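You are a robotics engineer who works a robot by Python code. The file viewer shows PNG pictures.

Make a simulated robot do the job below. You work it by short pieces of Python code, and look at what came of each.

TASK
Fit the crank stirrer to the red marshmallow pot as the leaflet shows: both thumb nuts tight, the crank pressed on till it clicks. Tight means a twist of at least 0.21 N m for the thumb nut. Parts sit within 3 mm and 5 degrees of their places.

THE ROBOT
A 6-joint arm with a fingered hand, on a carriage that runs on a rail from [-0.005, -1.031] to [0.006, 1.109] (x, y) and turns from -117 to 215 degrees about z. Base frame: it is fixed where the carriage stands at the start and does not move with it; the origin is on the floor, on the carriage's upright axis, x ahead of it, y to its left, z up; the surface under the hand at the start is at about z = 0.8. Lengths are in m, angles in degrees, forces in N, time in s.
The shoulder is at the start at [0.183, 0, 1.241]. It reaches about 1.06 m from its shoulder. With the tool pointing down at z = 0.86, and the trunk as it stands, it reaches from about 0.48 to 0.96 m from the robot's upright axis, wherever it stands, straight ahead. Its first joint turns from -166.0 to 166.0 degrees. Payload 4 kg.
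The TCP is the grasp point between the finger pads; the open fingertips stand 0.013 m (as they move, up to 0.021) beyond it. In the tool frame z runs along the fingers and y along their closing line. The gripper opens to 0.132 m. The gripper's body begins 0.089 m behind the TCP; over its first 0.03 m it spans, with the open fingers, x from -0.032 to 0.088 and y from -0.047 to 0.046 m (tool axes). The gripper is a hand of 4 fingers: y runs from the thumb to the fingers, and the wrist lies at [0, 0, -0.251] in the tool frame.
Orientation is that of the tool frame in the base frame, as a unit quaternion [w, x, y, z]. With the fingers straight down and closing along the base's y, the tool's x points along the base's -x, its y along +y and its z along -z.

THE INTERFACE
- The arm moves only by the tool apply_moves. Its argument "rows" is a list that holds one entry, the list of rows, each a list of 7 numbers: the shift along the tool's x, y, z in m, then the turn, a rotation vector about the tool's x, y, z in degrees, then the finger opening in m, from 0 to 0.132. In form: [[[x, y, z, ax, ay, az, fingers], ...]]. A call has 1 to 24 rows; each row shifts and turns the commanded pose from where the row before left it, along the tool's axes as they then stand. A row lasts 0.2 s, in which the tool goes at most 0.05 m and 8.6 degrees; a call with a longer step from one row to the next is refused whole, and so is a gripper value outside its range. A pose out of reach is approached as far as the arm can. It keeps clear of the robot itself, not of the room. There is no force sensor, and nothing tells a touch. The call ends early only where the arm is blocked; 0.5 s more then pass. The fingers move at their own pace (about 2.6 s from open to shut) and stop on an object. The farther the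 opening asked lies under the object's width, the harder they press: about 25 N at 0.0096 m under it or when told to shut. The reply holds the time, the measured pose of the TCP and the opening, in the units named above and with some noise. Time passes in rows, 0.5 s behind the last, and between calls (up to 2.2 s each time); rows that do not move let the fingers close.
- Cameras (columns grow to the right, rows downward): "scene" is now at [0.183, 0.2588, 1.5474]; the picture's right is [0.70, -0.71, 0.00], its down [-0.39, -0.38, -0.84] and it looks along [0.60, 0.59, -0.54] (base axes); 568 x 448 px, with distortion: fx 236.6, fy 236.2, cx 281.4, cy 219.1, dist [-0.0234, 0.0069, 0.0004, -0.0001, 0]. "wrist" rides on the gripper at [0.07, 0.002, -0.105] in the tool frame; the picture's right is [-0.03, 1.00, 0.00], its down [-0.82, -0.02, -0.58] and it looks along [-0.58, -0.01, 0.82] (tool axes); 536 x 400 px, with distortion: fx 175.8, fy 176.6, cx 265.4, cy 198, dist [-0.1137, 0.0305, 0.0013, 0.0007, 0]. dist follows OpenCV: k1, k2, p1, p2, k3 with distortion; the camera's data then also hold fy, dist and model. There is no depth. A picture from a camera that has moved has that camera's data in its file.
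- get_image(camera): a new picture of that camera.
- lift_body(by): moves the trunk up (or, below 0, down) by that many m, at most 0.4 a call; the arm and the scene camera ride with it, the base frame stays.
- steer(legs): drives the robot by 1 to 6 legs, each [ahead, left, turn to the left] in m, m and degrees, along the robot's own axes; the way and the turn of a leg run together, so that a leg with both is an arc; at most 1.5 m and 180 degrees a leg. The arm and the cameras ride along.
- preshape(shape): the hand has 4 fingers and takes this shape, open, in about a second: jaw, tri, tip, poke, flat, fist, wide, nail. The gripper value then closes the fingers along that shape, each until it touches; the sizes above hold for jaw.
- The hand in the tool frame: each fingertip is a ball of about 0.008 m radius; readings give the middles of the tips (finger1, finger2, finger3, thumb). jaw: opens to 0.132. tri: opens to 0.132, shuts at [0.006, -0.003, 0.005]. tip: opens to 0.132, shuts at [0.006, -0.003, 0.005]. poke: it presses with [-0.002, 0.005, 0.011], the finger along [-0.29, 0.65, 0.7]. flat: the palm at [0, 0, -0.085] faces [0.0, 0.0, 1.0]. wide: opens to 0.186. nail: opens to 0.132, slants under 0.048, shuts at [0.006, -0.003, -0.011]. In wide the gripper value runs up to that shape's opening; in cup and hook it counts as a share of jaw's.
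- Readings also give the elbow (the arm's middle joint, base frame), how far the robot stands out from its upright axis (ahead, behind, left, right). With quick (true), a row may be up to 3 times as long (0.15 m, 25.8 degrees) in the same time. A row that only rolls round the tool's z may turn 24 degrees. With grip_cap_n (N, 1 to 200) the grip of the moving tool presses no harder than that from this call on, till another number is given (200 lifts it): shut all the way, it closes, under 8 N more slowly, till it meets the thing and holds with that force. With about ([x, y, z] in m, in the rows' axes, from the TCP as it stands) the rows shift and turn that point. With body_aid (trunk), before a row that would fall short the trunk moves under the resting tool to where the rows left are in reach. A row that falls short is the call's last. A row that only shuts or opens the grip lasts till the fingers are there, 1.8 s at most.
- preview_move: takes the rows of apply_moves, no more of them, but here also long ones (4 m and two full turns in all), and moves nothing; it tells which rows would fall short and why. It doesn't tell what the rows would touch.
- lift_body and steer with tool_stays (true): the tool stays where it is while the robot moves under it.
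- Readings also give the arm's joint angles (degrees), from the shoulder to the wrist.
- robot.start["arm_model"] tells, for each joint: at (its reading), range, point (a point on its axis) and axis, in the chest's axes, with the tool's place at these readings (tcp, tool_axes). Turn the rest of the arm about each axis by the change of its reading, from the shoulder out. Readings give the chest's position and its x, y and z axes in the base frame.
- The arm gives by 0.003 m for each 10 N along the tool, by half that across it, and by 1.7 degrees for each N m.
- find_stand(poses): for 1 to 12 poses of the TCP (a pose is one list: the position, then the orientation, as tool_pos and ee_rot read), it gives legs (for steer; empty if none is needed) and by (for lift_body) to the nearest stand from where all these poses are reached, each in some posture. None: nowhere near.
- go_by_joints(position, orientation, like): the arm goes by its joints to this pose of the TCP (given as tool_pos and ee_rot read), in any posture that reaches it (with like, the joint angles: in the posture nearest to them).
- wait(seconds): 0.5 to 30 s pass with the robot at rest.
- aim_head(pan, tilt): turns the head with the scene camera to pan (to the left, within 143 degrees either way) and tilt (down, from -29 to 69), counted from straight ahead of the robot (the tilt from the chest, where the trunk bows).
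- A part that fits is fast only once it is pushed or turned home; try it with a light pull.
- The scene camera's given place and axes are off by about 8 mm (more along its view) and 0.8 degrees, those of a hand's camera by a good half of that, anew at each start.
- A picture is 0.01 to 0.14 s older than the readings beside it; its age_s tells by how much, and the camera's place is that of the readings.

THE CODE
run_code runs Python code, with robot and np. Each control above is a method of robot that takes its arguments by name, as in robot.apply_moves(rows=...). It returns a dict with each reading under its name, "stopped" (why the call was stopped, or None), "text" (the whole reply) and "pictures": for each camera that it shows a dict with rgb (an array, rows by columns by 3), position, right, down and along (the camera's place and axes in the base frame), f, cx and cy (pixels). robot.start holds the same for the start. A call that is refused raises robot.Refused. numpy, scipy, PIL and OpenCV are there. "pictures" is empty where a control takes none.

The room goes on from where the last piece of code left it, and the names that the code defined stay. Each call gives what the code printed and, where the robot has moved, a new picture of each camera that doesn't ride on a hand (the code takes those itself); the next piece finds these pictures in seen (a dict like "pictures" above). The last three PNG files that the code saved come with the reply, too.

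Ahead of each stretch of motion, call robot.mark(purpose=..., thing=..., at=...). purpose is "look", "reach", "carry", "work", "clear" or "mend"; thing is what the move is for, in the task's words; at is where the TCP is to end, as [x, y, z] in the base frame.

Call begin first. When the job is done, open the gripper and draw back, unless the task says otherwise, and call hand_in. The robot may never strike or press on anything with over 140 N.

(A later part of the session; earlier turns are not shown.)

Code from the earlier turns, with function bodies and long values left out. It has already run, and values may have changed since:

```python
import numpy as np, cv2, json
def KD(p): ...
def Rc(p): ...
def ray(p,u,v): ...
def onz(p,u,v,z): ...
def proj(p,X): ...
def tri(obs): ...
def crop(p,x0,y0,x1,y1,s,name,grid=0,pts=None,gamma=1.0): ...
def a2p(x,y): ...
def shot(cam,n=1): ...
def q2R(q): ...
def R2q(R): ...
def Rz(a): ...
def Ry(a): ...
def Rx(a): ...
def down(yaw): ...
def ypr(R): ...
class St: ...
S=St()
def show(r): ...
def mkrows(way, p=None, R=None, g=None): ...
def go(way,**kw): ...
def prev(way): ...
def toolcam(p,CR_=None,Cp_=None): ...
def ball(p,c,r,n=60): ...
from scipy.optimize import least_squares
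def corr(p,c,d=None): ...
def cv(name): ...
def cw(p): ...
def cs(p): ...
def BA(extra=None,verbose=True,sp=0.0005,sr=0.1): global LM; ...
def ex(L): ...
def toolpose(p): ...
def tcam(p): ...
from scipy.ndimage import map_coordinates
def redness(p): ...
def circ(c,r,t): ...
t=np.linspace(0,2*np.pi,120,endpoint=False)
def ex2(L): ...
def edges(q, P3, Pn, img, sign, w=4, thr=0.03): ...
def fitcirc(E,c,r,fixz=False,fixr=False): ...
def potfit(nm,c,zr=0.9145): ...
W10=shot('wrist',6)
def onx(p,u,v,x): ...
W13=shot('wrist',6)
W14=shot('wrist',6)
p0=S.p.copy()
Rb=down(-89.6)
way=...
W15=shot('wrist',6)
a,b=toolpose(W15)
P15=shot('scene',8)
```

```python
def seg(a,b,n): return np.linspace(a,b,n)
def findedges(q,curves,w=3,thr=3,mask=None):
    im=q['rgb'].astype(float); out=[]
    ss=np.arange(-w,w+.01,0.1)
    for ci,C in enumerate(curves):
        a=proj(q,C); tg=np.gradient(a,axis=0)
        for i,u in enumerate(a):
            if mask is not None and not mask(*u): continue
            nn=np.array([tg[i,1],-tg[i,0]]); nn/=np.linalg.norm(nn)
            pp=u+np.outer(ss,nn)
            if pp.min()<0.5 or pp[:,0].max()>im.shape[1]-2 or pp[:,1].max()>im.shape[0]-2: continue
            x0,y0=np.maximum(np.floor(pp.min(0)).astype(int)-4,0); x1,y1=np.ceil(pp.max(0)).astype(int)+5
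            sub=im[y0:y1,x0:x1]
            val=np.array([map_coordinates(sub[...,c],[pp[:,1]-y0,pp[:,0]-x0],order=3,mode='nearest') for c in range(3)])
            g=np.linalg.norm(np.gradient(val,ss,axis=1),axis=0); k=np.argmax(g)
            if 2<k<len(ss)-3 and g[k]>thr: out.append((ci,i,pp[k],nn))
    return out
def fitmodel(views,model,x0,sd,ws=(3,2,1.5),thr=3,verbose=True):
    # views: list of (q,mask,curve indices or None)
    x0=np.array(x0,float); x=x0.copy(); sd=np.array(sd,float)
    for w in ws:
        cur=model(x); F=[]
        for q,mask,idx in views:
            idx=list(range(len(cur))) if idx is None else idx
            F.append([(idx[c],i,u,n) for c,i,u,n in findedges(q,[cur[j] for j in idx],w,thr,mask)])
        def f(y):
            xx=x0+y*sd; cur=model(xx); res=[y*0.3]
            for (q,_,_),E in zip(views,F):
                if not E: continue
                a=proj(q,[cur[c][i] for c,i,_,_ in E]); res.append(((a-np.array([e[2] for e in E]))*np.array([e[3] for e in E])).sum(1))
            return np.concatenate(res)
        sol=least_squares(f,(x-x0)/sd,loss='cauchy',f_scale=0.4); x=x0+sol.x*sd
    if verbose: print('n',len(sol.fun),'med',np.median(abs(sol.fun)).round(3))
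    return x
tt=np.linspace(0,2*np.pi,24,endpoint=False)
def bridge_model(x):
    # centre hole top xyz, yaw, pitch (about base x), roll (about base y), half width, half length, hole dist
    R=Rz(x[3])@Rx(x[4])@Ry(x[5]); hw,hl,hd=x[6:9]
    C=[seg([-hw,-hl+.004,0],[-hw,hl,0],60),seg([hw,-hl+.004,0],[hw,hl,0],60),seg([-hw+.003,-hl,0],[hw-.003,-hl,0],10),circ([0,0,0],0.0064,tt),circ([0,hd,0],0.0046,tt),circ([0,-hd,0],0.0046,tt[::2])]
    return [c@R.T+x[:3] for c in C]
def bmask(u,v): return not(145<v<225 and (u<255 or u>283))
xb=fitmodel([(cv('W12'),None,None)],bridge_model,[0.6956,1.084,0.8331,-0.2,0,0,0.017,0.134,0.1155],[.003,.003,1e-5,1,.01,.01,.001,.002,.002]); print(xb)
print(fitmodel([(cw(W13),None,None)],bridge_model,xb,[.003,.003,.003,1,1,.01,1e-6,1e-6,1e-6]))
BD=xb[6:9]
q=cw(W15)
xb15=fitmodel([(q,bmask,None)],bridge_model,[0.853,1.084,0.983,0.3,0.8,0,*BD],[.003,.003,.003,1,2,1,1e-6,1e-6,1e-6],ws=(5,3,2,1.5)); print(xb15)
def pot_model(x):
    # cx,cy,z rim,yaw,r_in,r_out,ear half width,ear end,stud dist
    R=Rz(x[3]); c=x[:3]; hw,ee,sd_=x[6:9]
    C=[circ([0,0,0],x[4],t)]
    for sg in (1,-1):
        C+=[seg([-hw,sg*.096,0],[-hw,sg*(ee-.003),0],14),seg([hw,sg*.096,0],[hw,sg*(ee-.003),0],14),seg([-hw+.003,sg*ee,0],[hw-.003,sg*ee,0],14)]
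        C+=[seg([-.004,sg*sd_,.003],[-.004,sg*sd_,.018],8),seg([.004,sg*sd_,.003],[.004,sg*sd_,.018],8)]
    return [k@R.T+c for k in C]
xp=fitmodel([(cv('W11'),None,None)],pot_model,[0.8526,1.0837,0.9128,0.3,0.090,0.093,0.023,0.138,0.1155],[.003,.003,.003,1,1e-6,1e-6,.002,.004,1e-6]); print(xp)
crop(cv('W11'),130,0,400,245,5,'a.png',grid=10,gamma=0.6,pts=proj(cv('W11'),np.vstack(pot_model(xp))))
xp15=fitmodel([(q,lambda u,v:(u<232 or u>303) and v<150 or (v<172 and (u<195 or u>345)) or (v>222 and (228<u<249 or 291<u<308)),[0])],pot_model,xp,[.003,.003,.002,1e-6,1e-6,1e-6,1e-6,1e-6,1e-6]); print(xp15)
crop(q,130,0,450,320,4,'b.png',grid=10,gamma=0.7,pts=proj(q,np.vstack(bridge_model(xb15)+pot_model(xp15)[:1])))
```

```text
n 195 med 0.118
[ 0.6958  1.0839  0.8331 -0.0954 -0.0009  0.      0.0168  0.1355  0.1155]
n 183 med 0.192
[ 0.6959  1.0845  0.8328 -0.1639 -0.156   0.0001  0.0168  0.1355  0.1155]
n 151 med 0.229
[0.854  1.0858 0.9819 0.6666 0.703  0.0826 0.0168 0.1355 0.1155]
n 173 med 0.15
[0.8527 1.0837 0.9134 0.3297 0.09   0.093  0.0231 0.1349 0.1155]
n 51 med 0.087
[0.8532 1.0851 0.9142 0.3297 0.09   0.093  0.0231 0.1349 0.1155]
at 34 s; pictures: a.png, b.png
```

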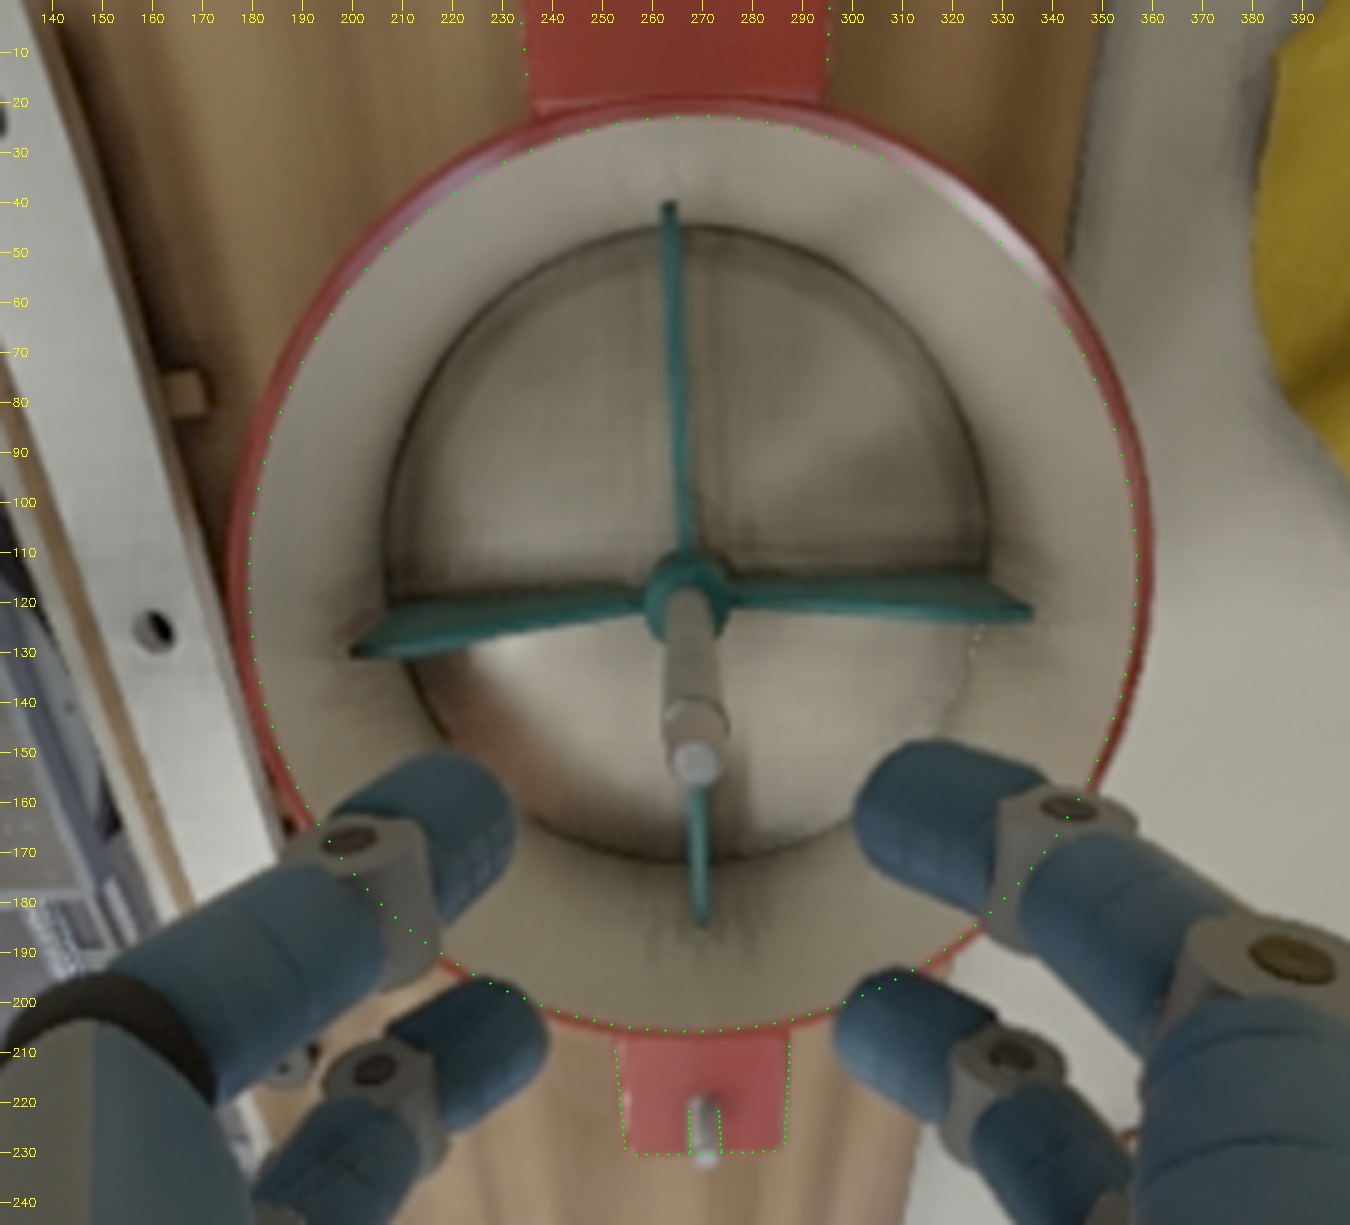

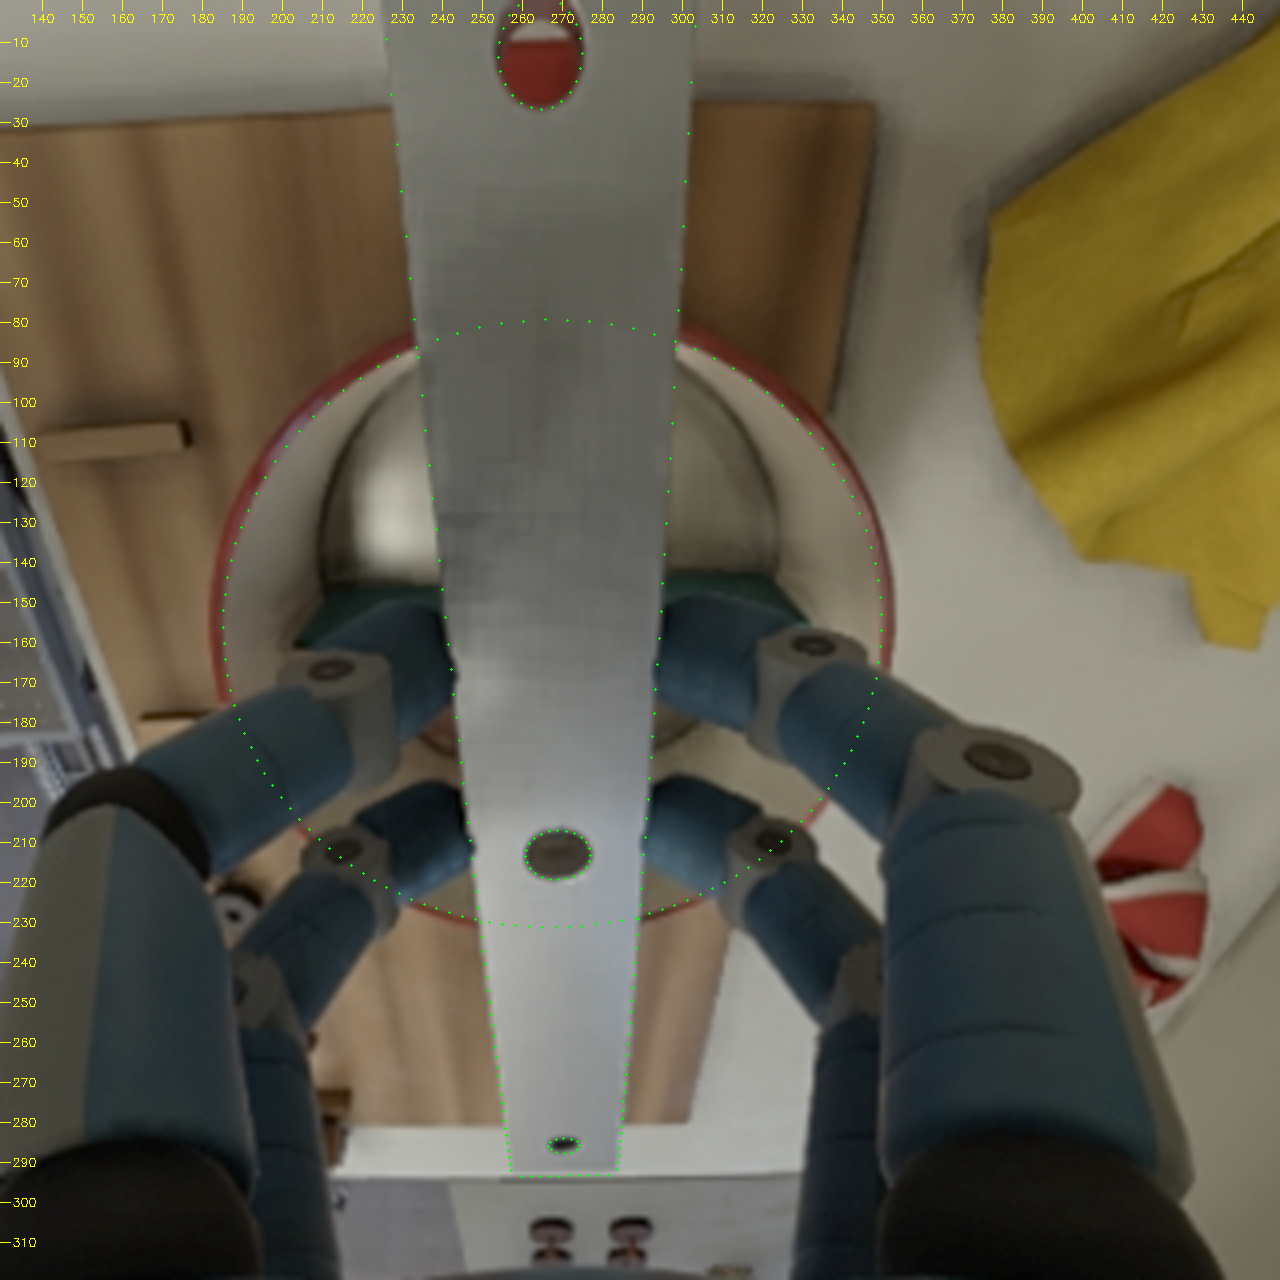

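```python
Rb2=Rz(-0.33)@Rx(-0.6)@S.R
p1=S.p+[-0.0008,-0.0005,-0.005]
r=go([(p1,Rb2,None,1),(p1+[0,0,-0.02],None,None,4)])
def chk(W,zb,zp=None,show_=True):
    q=cw(W); a,b=toolpose(W); print('tool',a,ypr(b))
    xb=fitmodel([(q,bmask,None)],bridge_model,[a[0]+0.002,a[1]-0.021,a[2],0.3,0.2,0,*BD],[.003,.003,.003,1,2,1,1e-6,1e-6,1e-6],ws=(5,3,2,1.5)); print('bridge',xb[:6])
    def m(u,v): return (u<228 or u>305) and v<140 or (v<165 and (u<190 or u>365)) or (v>228 and (228<u<249 or 291<u<308))
    x=fitmodel([(q,m,[0])],pot_model,xp,[.003,.003,.002,1e-6,1e-6,1e-6,1e-6,1e-6,1e-6],ws=(3,2,1.5)); print('pot',x[:4], 'diff mm',((xb[:3]-x[:3])*1e3).round(2))
    crop(q,110,0,430,320,4,'b.png',grid=10,gamma=0.7,pts=proj(q,np.vstack(pot_model(x)[:1])))
    return xb,x
W16=shot('wrist',6); xb16,xp16=chk(W16,0)
crop(W16,245,195,295,240,16,'a.png',grid=5,gamma=0.8)
```

```text
t 35.1 pos [0.8515, 1.1079, 0.9558] err mm [-1.2  2.4 -0.2] ypr [-89.76   0.16  -0.49] cmd [-89.93   0.    -0.6 ] open 0.0303 stop None
   j [-17.9, 59.0, 0.0, 72.1, -0.6, 49.2, 17.0] tips [[0.0173, 0.0229, 0.0047], [-0.0183, 0.0231, 0.0047], [-0.018, -0.021, 0.0046], [0.0184, -0.0206, 0.005]]
tool [0.8499 1.1056 0.9565] [-89.5985   0.1372  -0.6122]
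n 149 med 0.202
bridge [0.8522 1.0844 0.9568 0.7282 0.4507 0.0559]
n 48 med 0.264
pot [0.8542 1.0833 0.9164 0.3297] diff mm [-1.95  1.05 40.37]
at 35 s; pictures: scene, b.png, a.png
```

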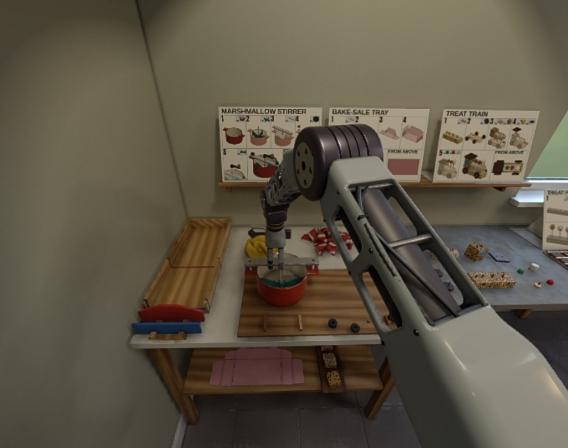

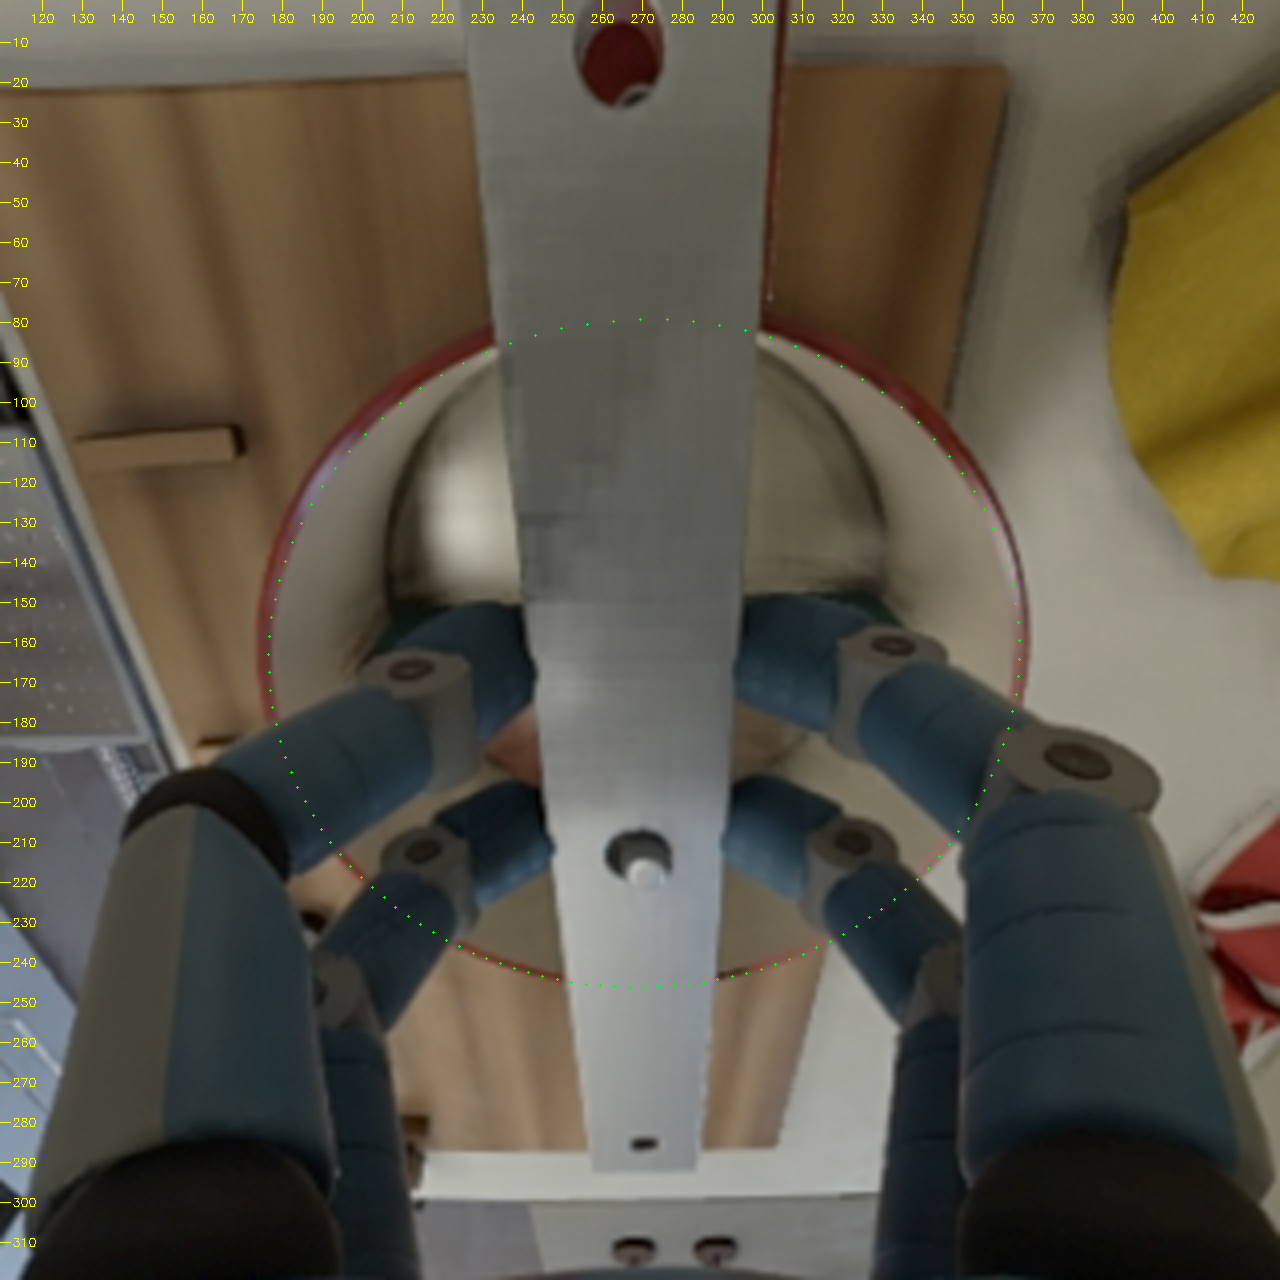

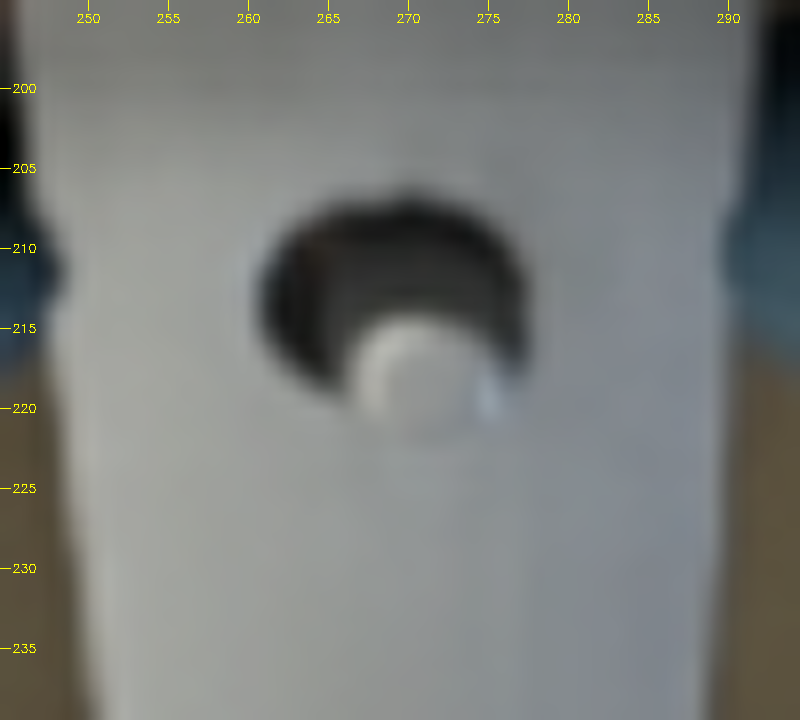

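```python
crop(W16,240,0,315,45,16,'a.png',grid=5,gamma=0.8)
q=cw(W16)
print('shaft top',onz(q,271.3,218.3,0.9603),onz(q,271.3,218.3,0.9613))
def rimfit(q,m,c=(0.8535,1.084,0.9134)):
    c=np.array(c); img=redness(q)
    for w in (4,2.5):
        e=edges(q,circ(c,0.090,np.linspace(0,2*np.pi,240,endpoint=False)),circ(c,0.095,np.linspace(0,2*np.pi,240,endpoint=False)),q['rgb'][...,1].astype(float),-1,w=w,thr=6)
        e=np.array([k for k in e if m(*k)])
        x,md,n=fitcirc([(q,e)],c,0.0902,fixr=True); c=x[:3]
    return c,md,n
m=lambda u,v:(u<228 or u>305) and v<140 or (v<165 and (u<190 or u>365)) or (v>228 and (222<u<249 or 291<u<315))
print(rimfit(q,m)); print(rimfit(cw(W15),lambda u,v:(u<232 or u>303) and v<150 or (v<172 and (u<195 or u>345)) or (v>222 and (228<u<249 or 291<u<308))))
print('ear edge',[onz(q,*uv,0.9134) for uv in [(306.3,5),(303.7,70)]])
print('studs',tri([(cv('W11'),270.7,231),(cw(W10),270.7,289.7)]))
```

```text
shaft top [0.8539 1.0826 0.9603] [0.8538 1.0835 0.9613]
(array([0.8539, 1.0834, 0.9137]), np.float64(0.06960890182206025), 73)
(array([0.8532, 1.0849, 0.9139]), np.float64(0.09843314790441288), 92)
ear edge [array([0.8763, 1.2135, 0.9134]), array([0.8778, 1.1792, 0.9134])]
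studs (array([0.8538, 0.9705, 0.9359]), [array([0.37, 0.  ]), array([-0.51, -0.01])])
at 35 s; pictures: a.png
```

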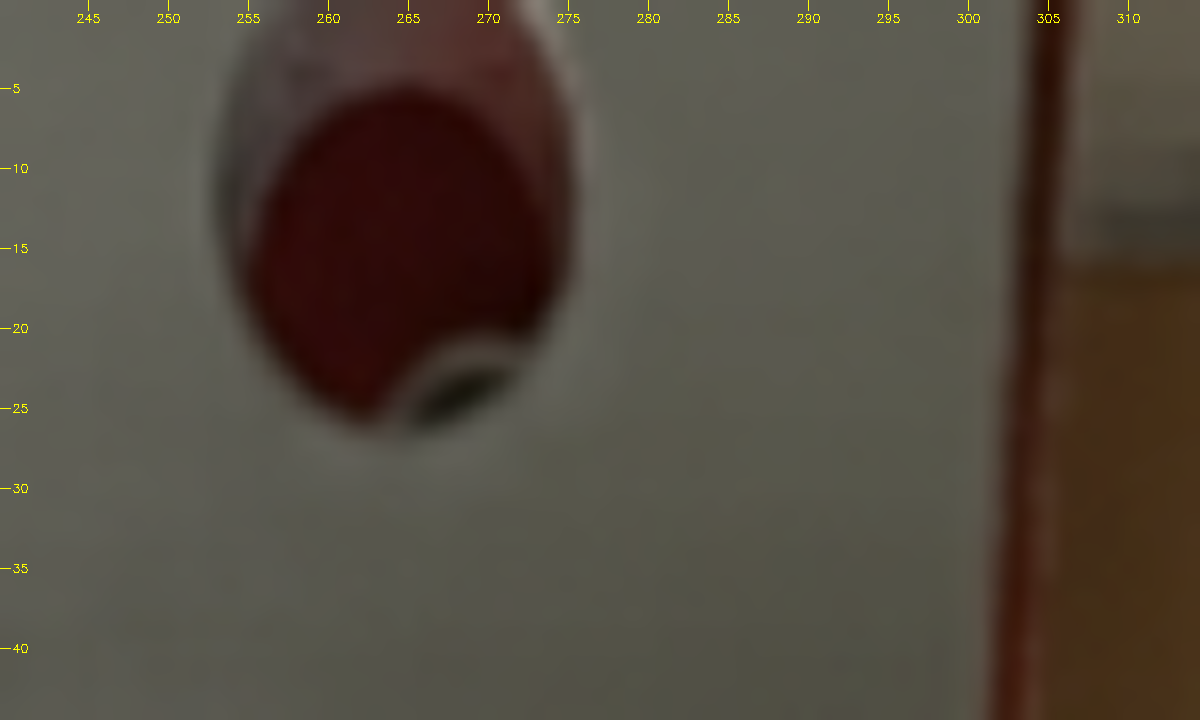

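```python
print('near stud',onz(q,270.3,30,0.936))
Rb3=Rz(-0.45)@Rx(-0.2)@S.R
p1=S.p+[0.0019,-0.001,0]
r=go([(p1,Rb3,None,1),(p1+[0,0,-0.007],None,None,2)])
def chk(W):
    q=cw(W); a,b=toolpose(W); print('tool',a,ypr(b))
    xb=fitmodel([(q,bmask,[0,1,2,4,5])],bridge_model,[a[0]+0.002,a[1]-0.021,a[2],ypr(b)[0]+90.3,0.2,0,*BD],[.003,.003,.003,1,2,1,1e-6,1e-6,1e-6],ws=(4,2,1.2)); print('bridge',xb[:6])
    m=lambda u,v:(u<228 or u>308) and v<140 or (v<165 and (u<190 or u>365)) or (v>228 and (222<u<249 or 291<u<315))
    c,md,n=rimfit(q,m); print('pot',c,md,n,'diff mm',((xb[:3]-c)*1e3).round(2))
    print('near hole',xb[:3]+Rz(xb[3])@Rx(xb[4])@[0,0.1155,0])
    return xb,c
W17=shot('wrist',6); xb17,c17=chk(W17)
crop(W17,215,0,315,60,12,'a.png',grid=5,gamma=0.8)
crop(W17,110,0,430,320,4,'b.png',grid=10,gamma=0.7)
```

```text
near stud [0.8537 1.1979 0.936 ]
t 36.0 pos [0.8541, 1.1053, 0.9482] err mm [-0.5  0.8 -0.8] ypr [-90.48   0.25  -0.89] cmd [-90.38   0.01  -0.8 ] open 0.0303 stop None
   j [-17.9, 60.1, 0.0, 71.1, -1.1, 49.3, 18.1] tips [[0.0173, 0.0229, 0.0047], [-0.0183, 0.0231, 0.0047], [-0.018, -0.021, 0.0046], [0.0184, -0.0206, 0.005]]
tool [0.852  1.1046 0.9486] [-90.4958   0.1872  -1.0231]
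n 128 med 0.197
bridge [ 0.854   1.0832  0.9494 -0.1732  0.2241 -0.0652]
pot [0.8527 1.0831 0.9135] 0.08808707773444446 65 diff mm [ 1.27  0.16 35.91]
near hole [0.8543 1.1987 0.9498]
at 36 s; pictures: scene, a.png, b.png
```

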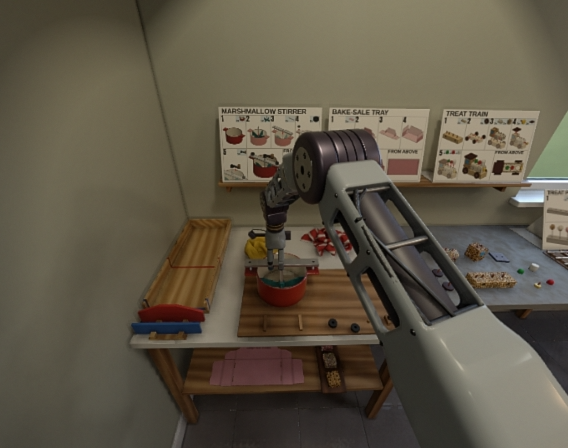

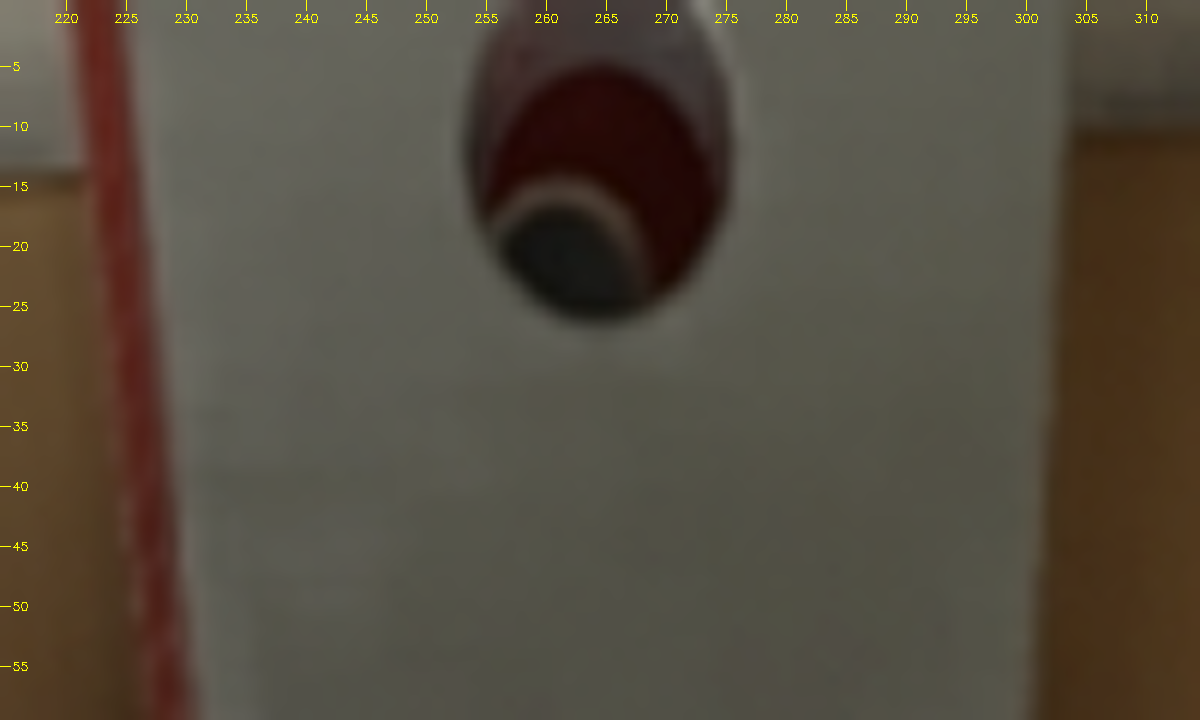

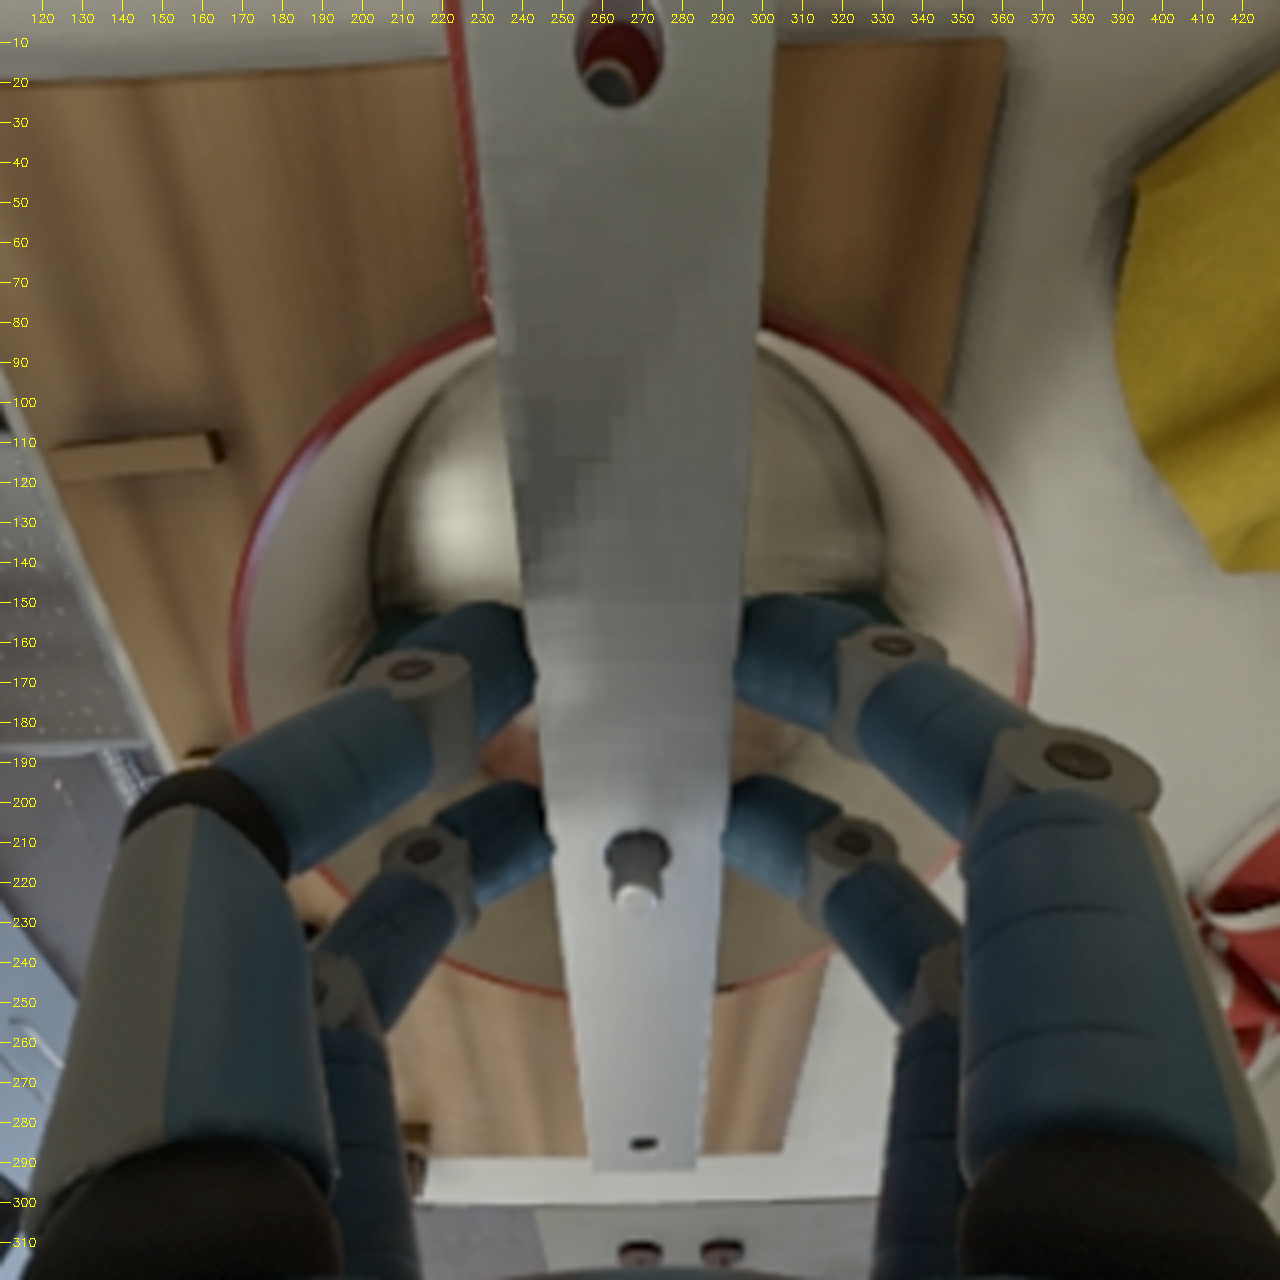

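```python
print('near stud',onz(cw(W17),261.5,24.0,0.936))
Rb4=Rz(0.22)@S.R
r=go([(S.p+[-0.0007,0,-0.001],Rb4,None,2)])
W18=shot('wrist',6); xb18,c18=chk(W18)
crop(W18,215,0,315,60,12,'a.png',grid=5,gamma=0.8)
crop(W18,110,0,430,320,4,'b.png',grid=10,gamma=0.7)
```

```text
near stud [0.8526 1.1977 0.936 ]
t 36.7 pos [0.8529, 1.1058, 0.9476] err mm [-1.   1.3 -0.4] ypr [-90.48   0.25  -0.89] cmd [-90.16   0.01  -0.8 ] open 0.0303 stop None
   j [-17.9, 60.1, 0.0, 71.3, -1.1, 49.0, 18.1] tips [[0.0173, 0.0229, 0.0047], [-0.0183, 0.0231, 0.0047], [-0.018, -0.021, 0.0046], [0.0184, -0.0206, 0.005]]
tool [0.8525 1.1042 0.9484] [-90.5113   0.0584  -0.9784]
n 126 med 0.184
bridge [ 0.8544  1.0829  0.9491 -0.1976  0.1905  0.0229]
pot [0.8543 1.083  0.9141] 0.061007709570223834 67 diff mm [ 0.03 -0.08 34.92]
near hole [0.8548 1.1984 0.9494]
at 37 s; pictures: scene, a.png, b.png
```

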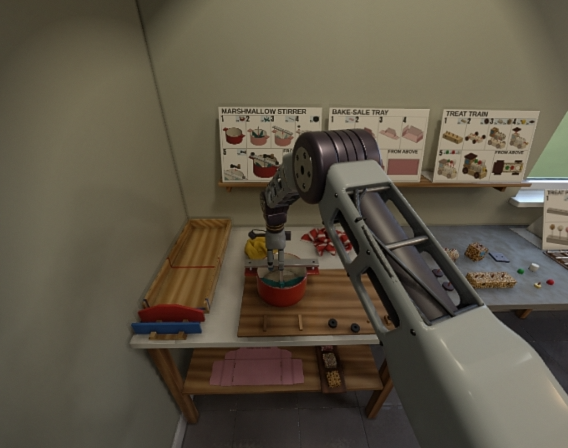

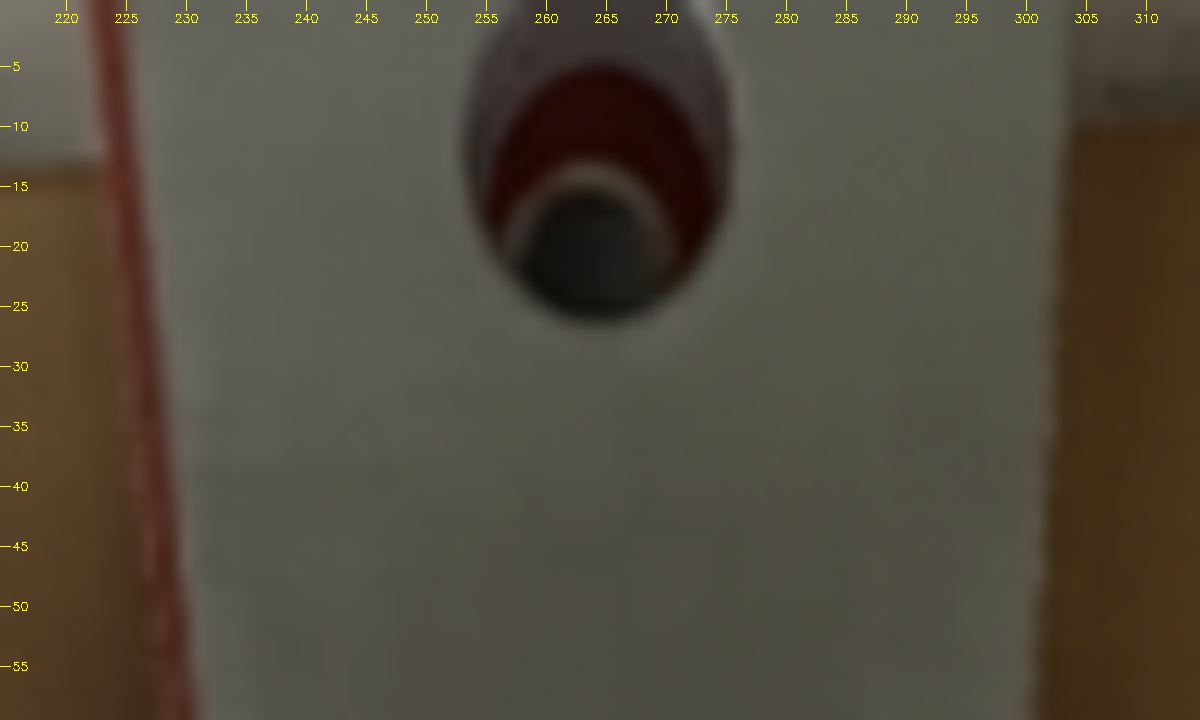

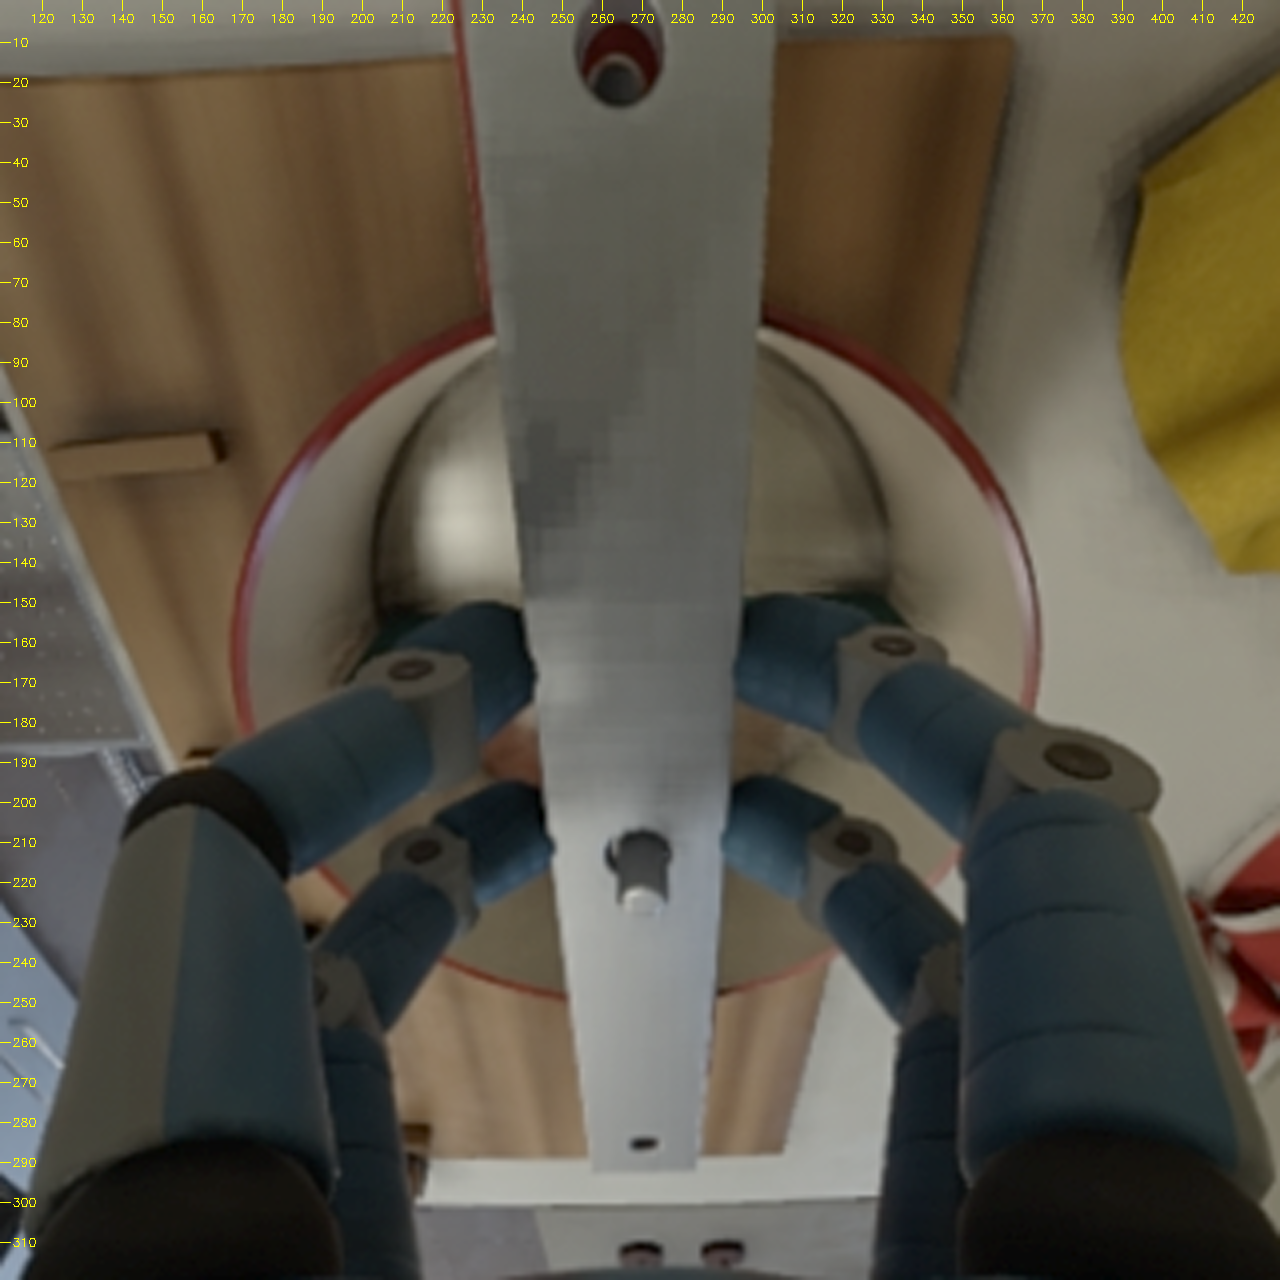

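```python
r=go([(S.p+[0,0,-0.011],None,None,4)])
W19=shot('wrist',6); xb19,c19=chk(W19)
crop(W19,110,0,430,320,4,'b.png',grid=10,gamma=0.7)
P19=shot('scene',8); crop(P19,235,240,330,300,13,'c.png',grid=10,gamma=0.7)
```

```text
t 37.9 pos [0.8537, 1.1078, 0.9358] err mm [-0.2  3.3 -1.2] ypr [-90.32   0.25  -0.89] cmd [-90.16   0.01  -0.8 ] open 0.0304 stop None
   j [-17.9, 61.3, 0.0, 70.8, -1.1, 48.4, 18.1] tips [[0.0176, 0.0217, 0.005], [-0.0183, 0.0231, 0.0047], [-0.018, -0.021, 0.0046], [0.0189, -0.022, 0.0052]]
tool [0.8541 1.1055 0.9355] [-90.4256   0.1487  -0.9483]
n 124 med 0.159
bridge [ 0.8561  1.0842  0.9363  0.1433 -0.0538  0.2706]
pot [0.8551 1.084  0.913 ] 0.03415974371914765 65 diff mm [ 1.01  0.19 23.36]
near hole [0.8558 1.1997 0.9362]
at 38 s; pictures: scene, b.png, c.png
```

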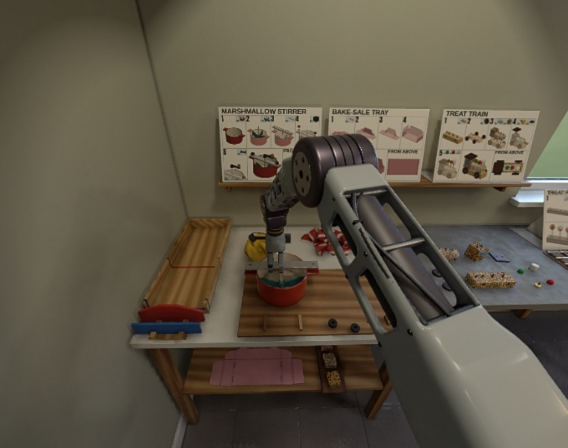

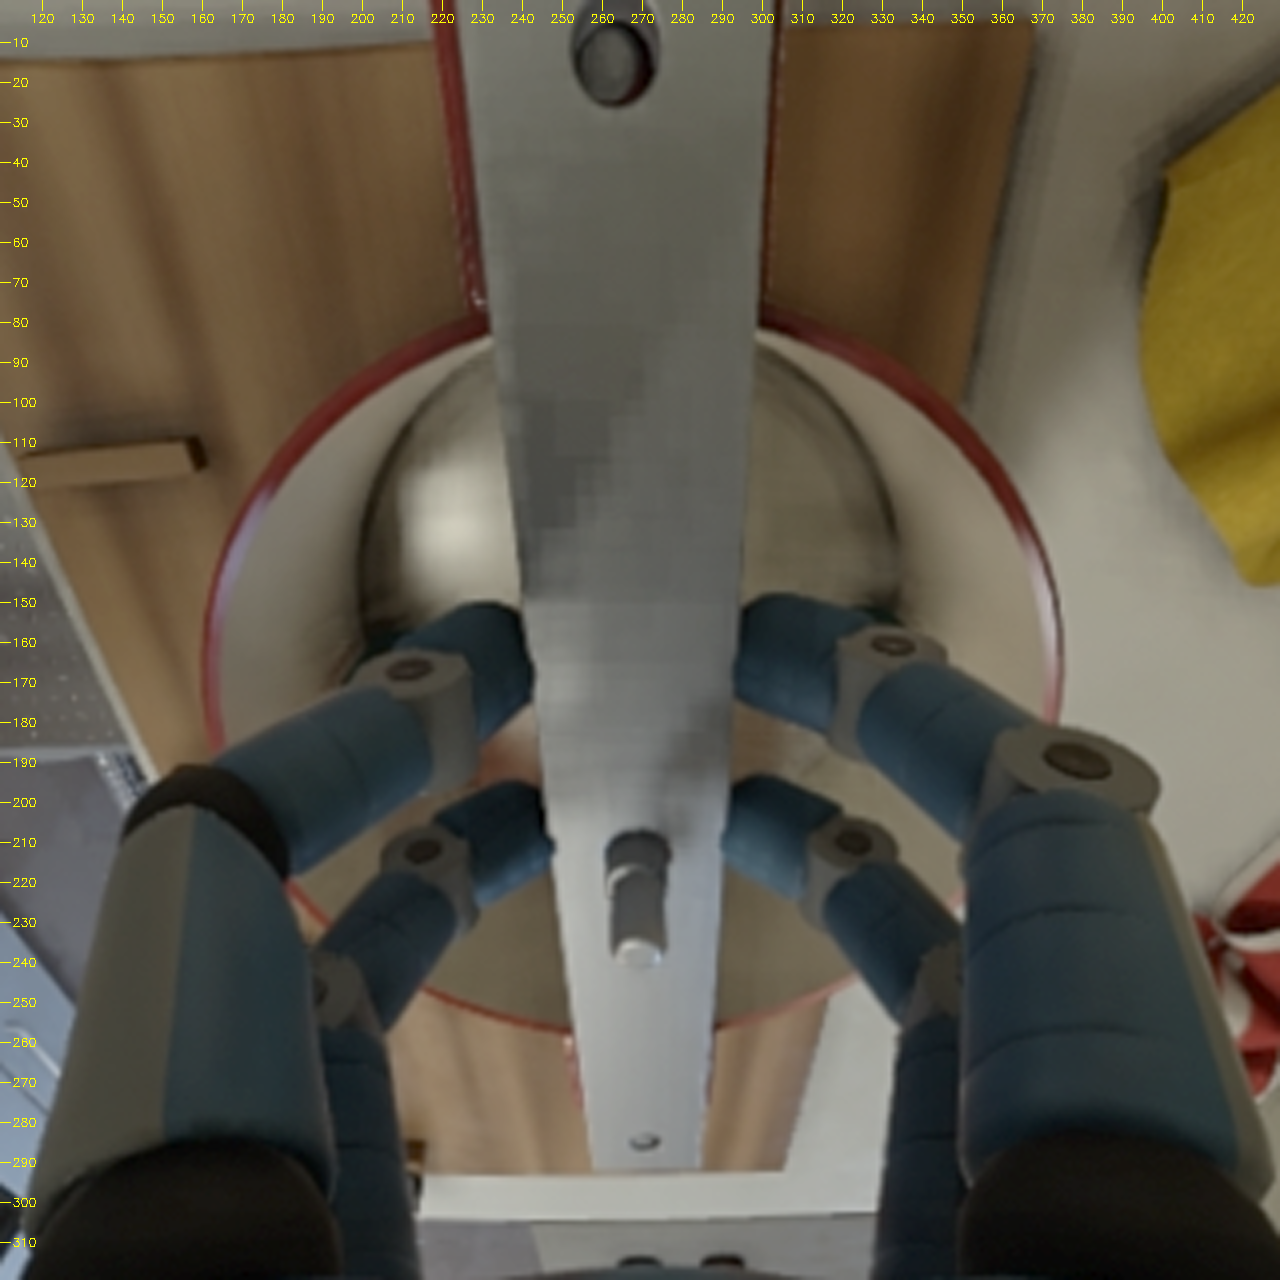

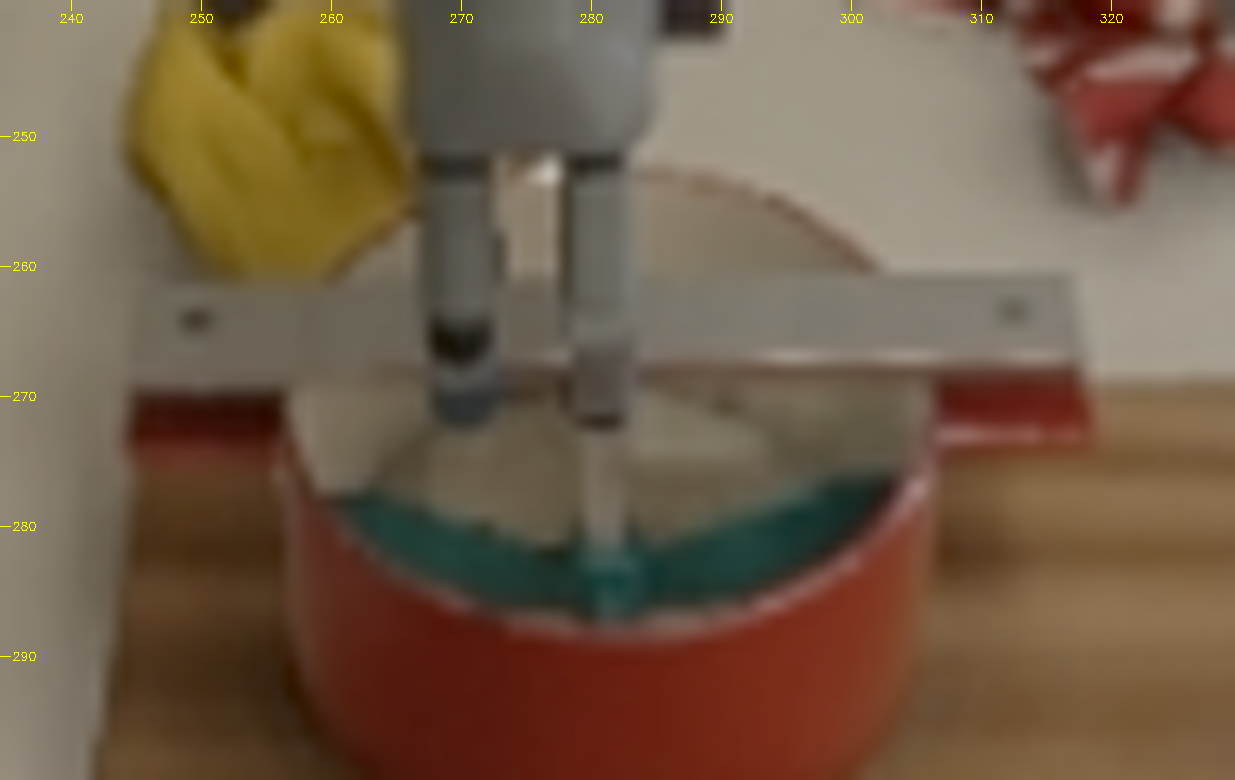

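```python
r=go([(S.p+[-0.0005,0,-0.014],None,None,4)])
W20=shot('wrist',6); xb20,c20=chk(W20)
crop(W20,110,0,430,320,4,'b.png',grid=10,gamma=0.7)
P20=shot('scene',8); crop(P20,235,240,330,300,13,'c.png',grid=10,gamma=0.7)
```

```text
t 38.9 pos [0.8543, 1.1042, 0.9239] err mm [ 0.9 -0.3  0.9] ypr [-90.48   0.25  -0.89] cmd [-90.16   0.01  -0.8 ] open 0.0304 stop None
   j [-17.8, 62.4, 0.0, 70.8, -1.1, 47.3, 18.1] tips [[0.0176, 0.0217, 0.005], [-0.0183, 0.0231, 0.0047], [-0.018, -0.021, 0.0046], [0.0189, -0.022, 0.0052]]
tool [0.8523 1.1041 0.9221] [-90.4171   0.1172  -1.0599]
n 125 med 0.212
bridge [ 0.8542  1.0826  0.9226  0.0319 -0.0575 -0.2283]
pot [0.8544 1.0837 0.9127] 0.0636626401118584 66 diff mm [-0.23 -1.09  9.91]
near hole [0.8541 1.1981 0.9225]
at 39 s; pictures: scene, b.png, c.png
```

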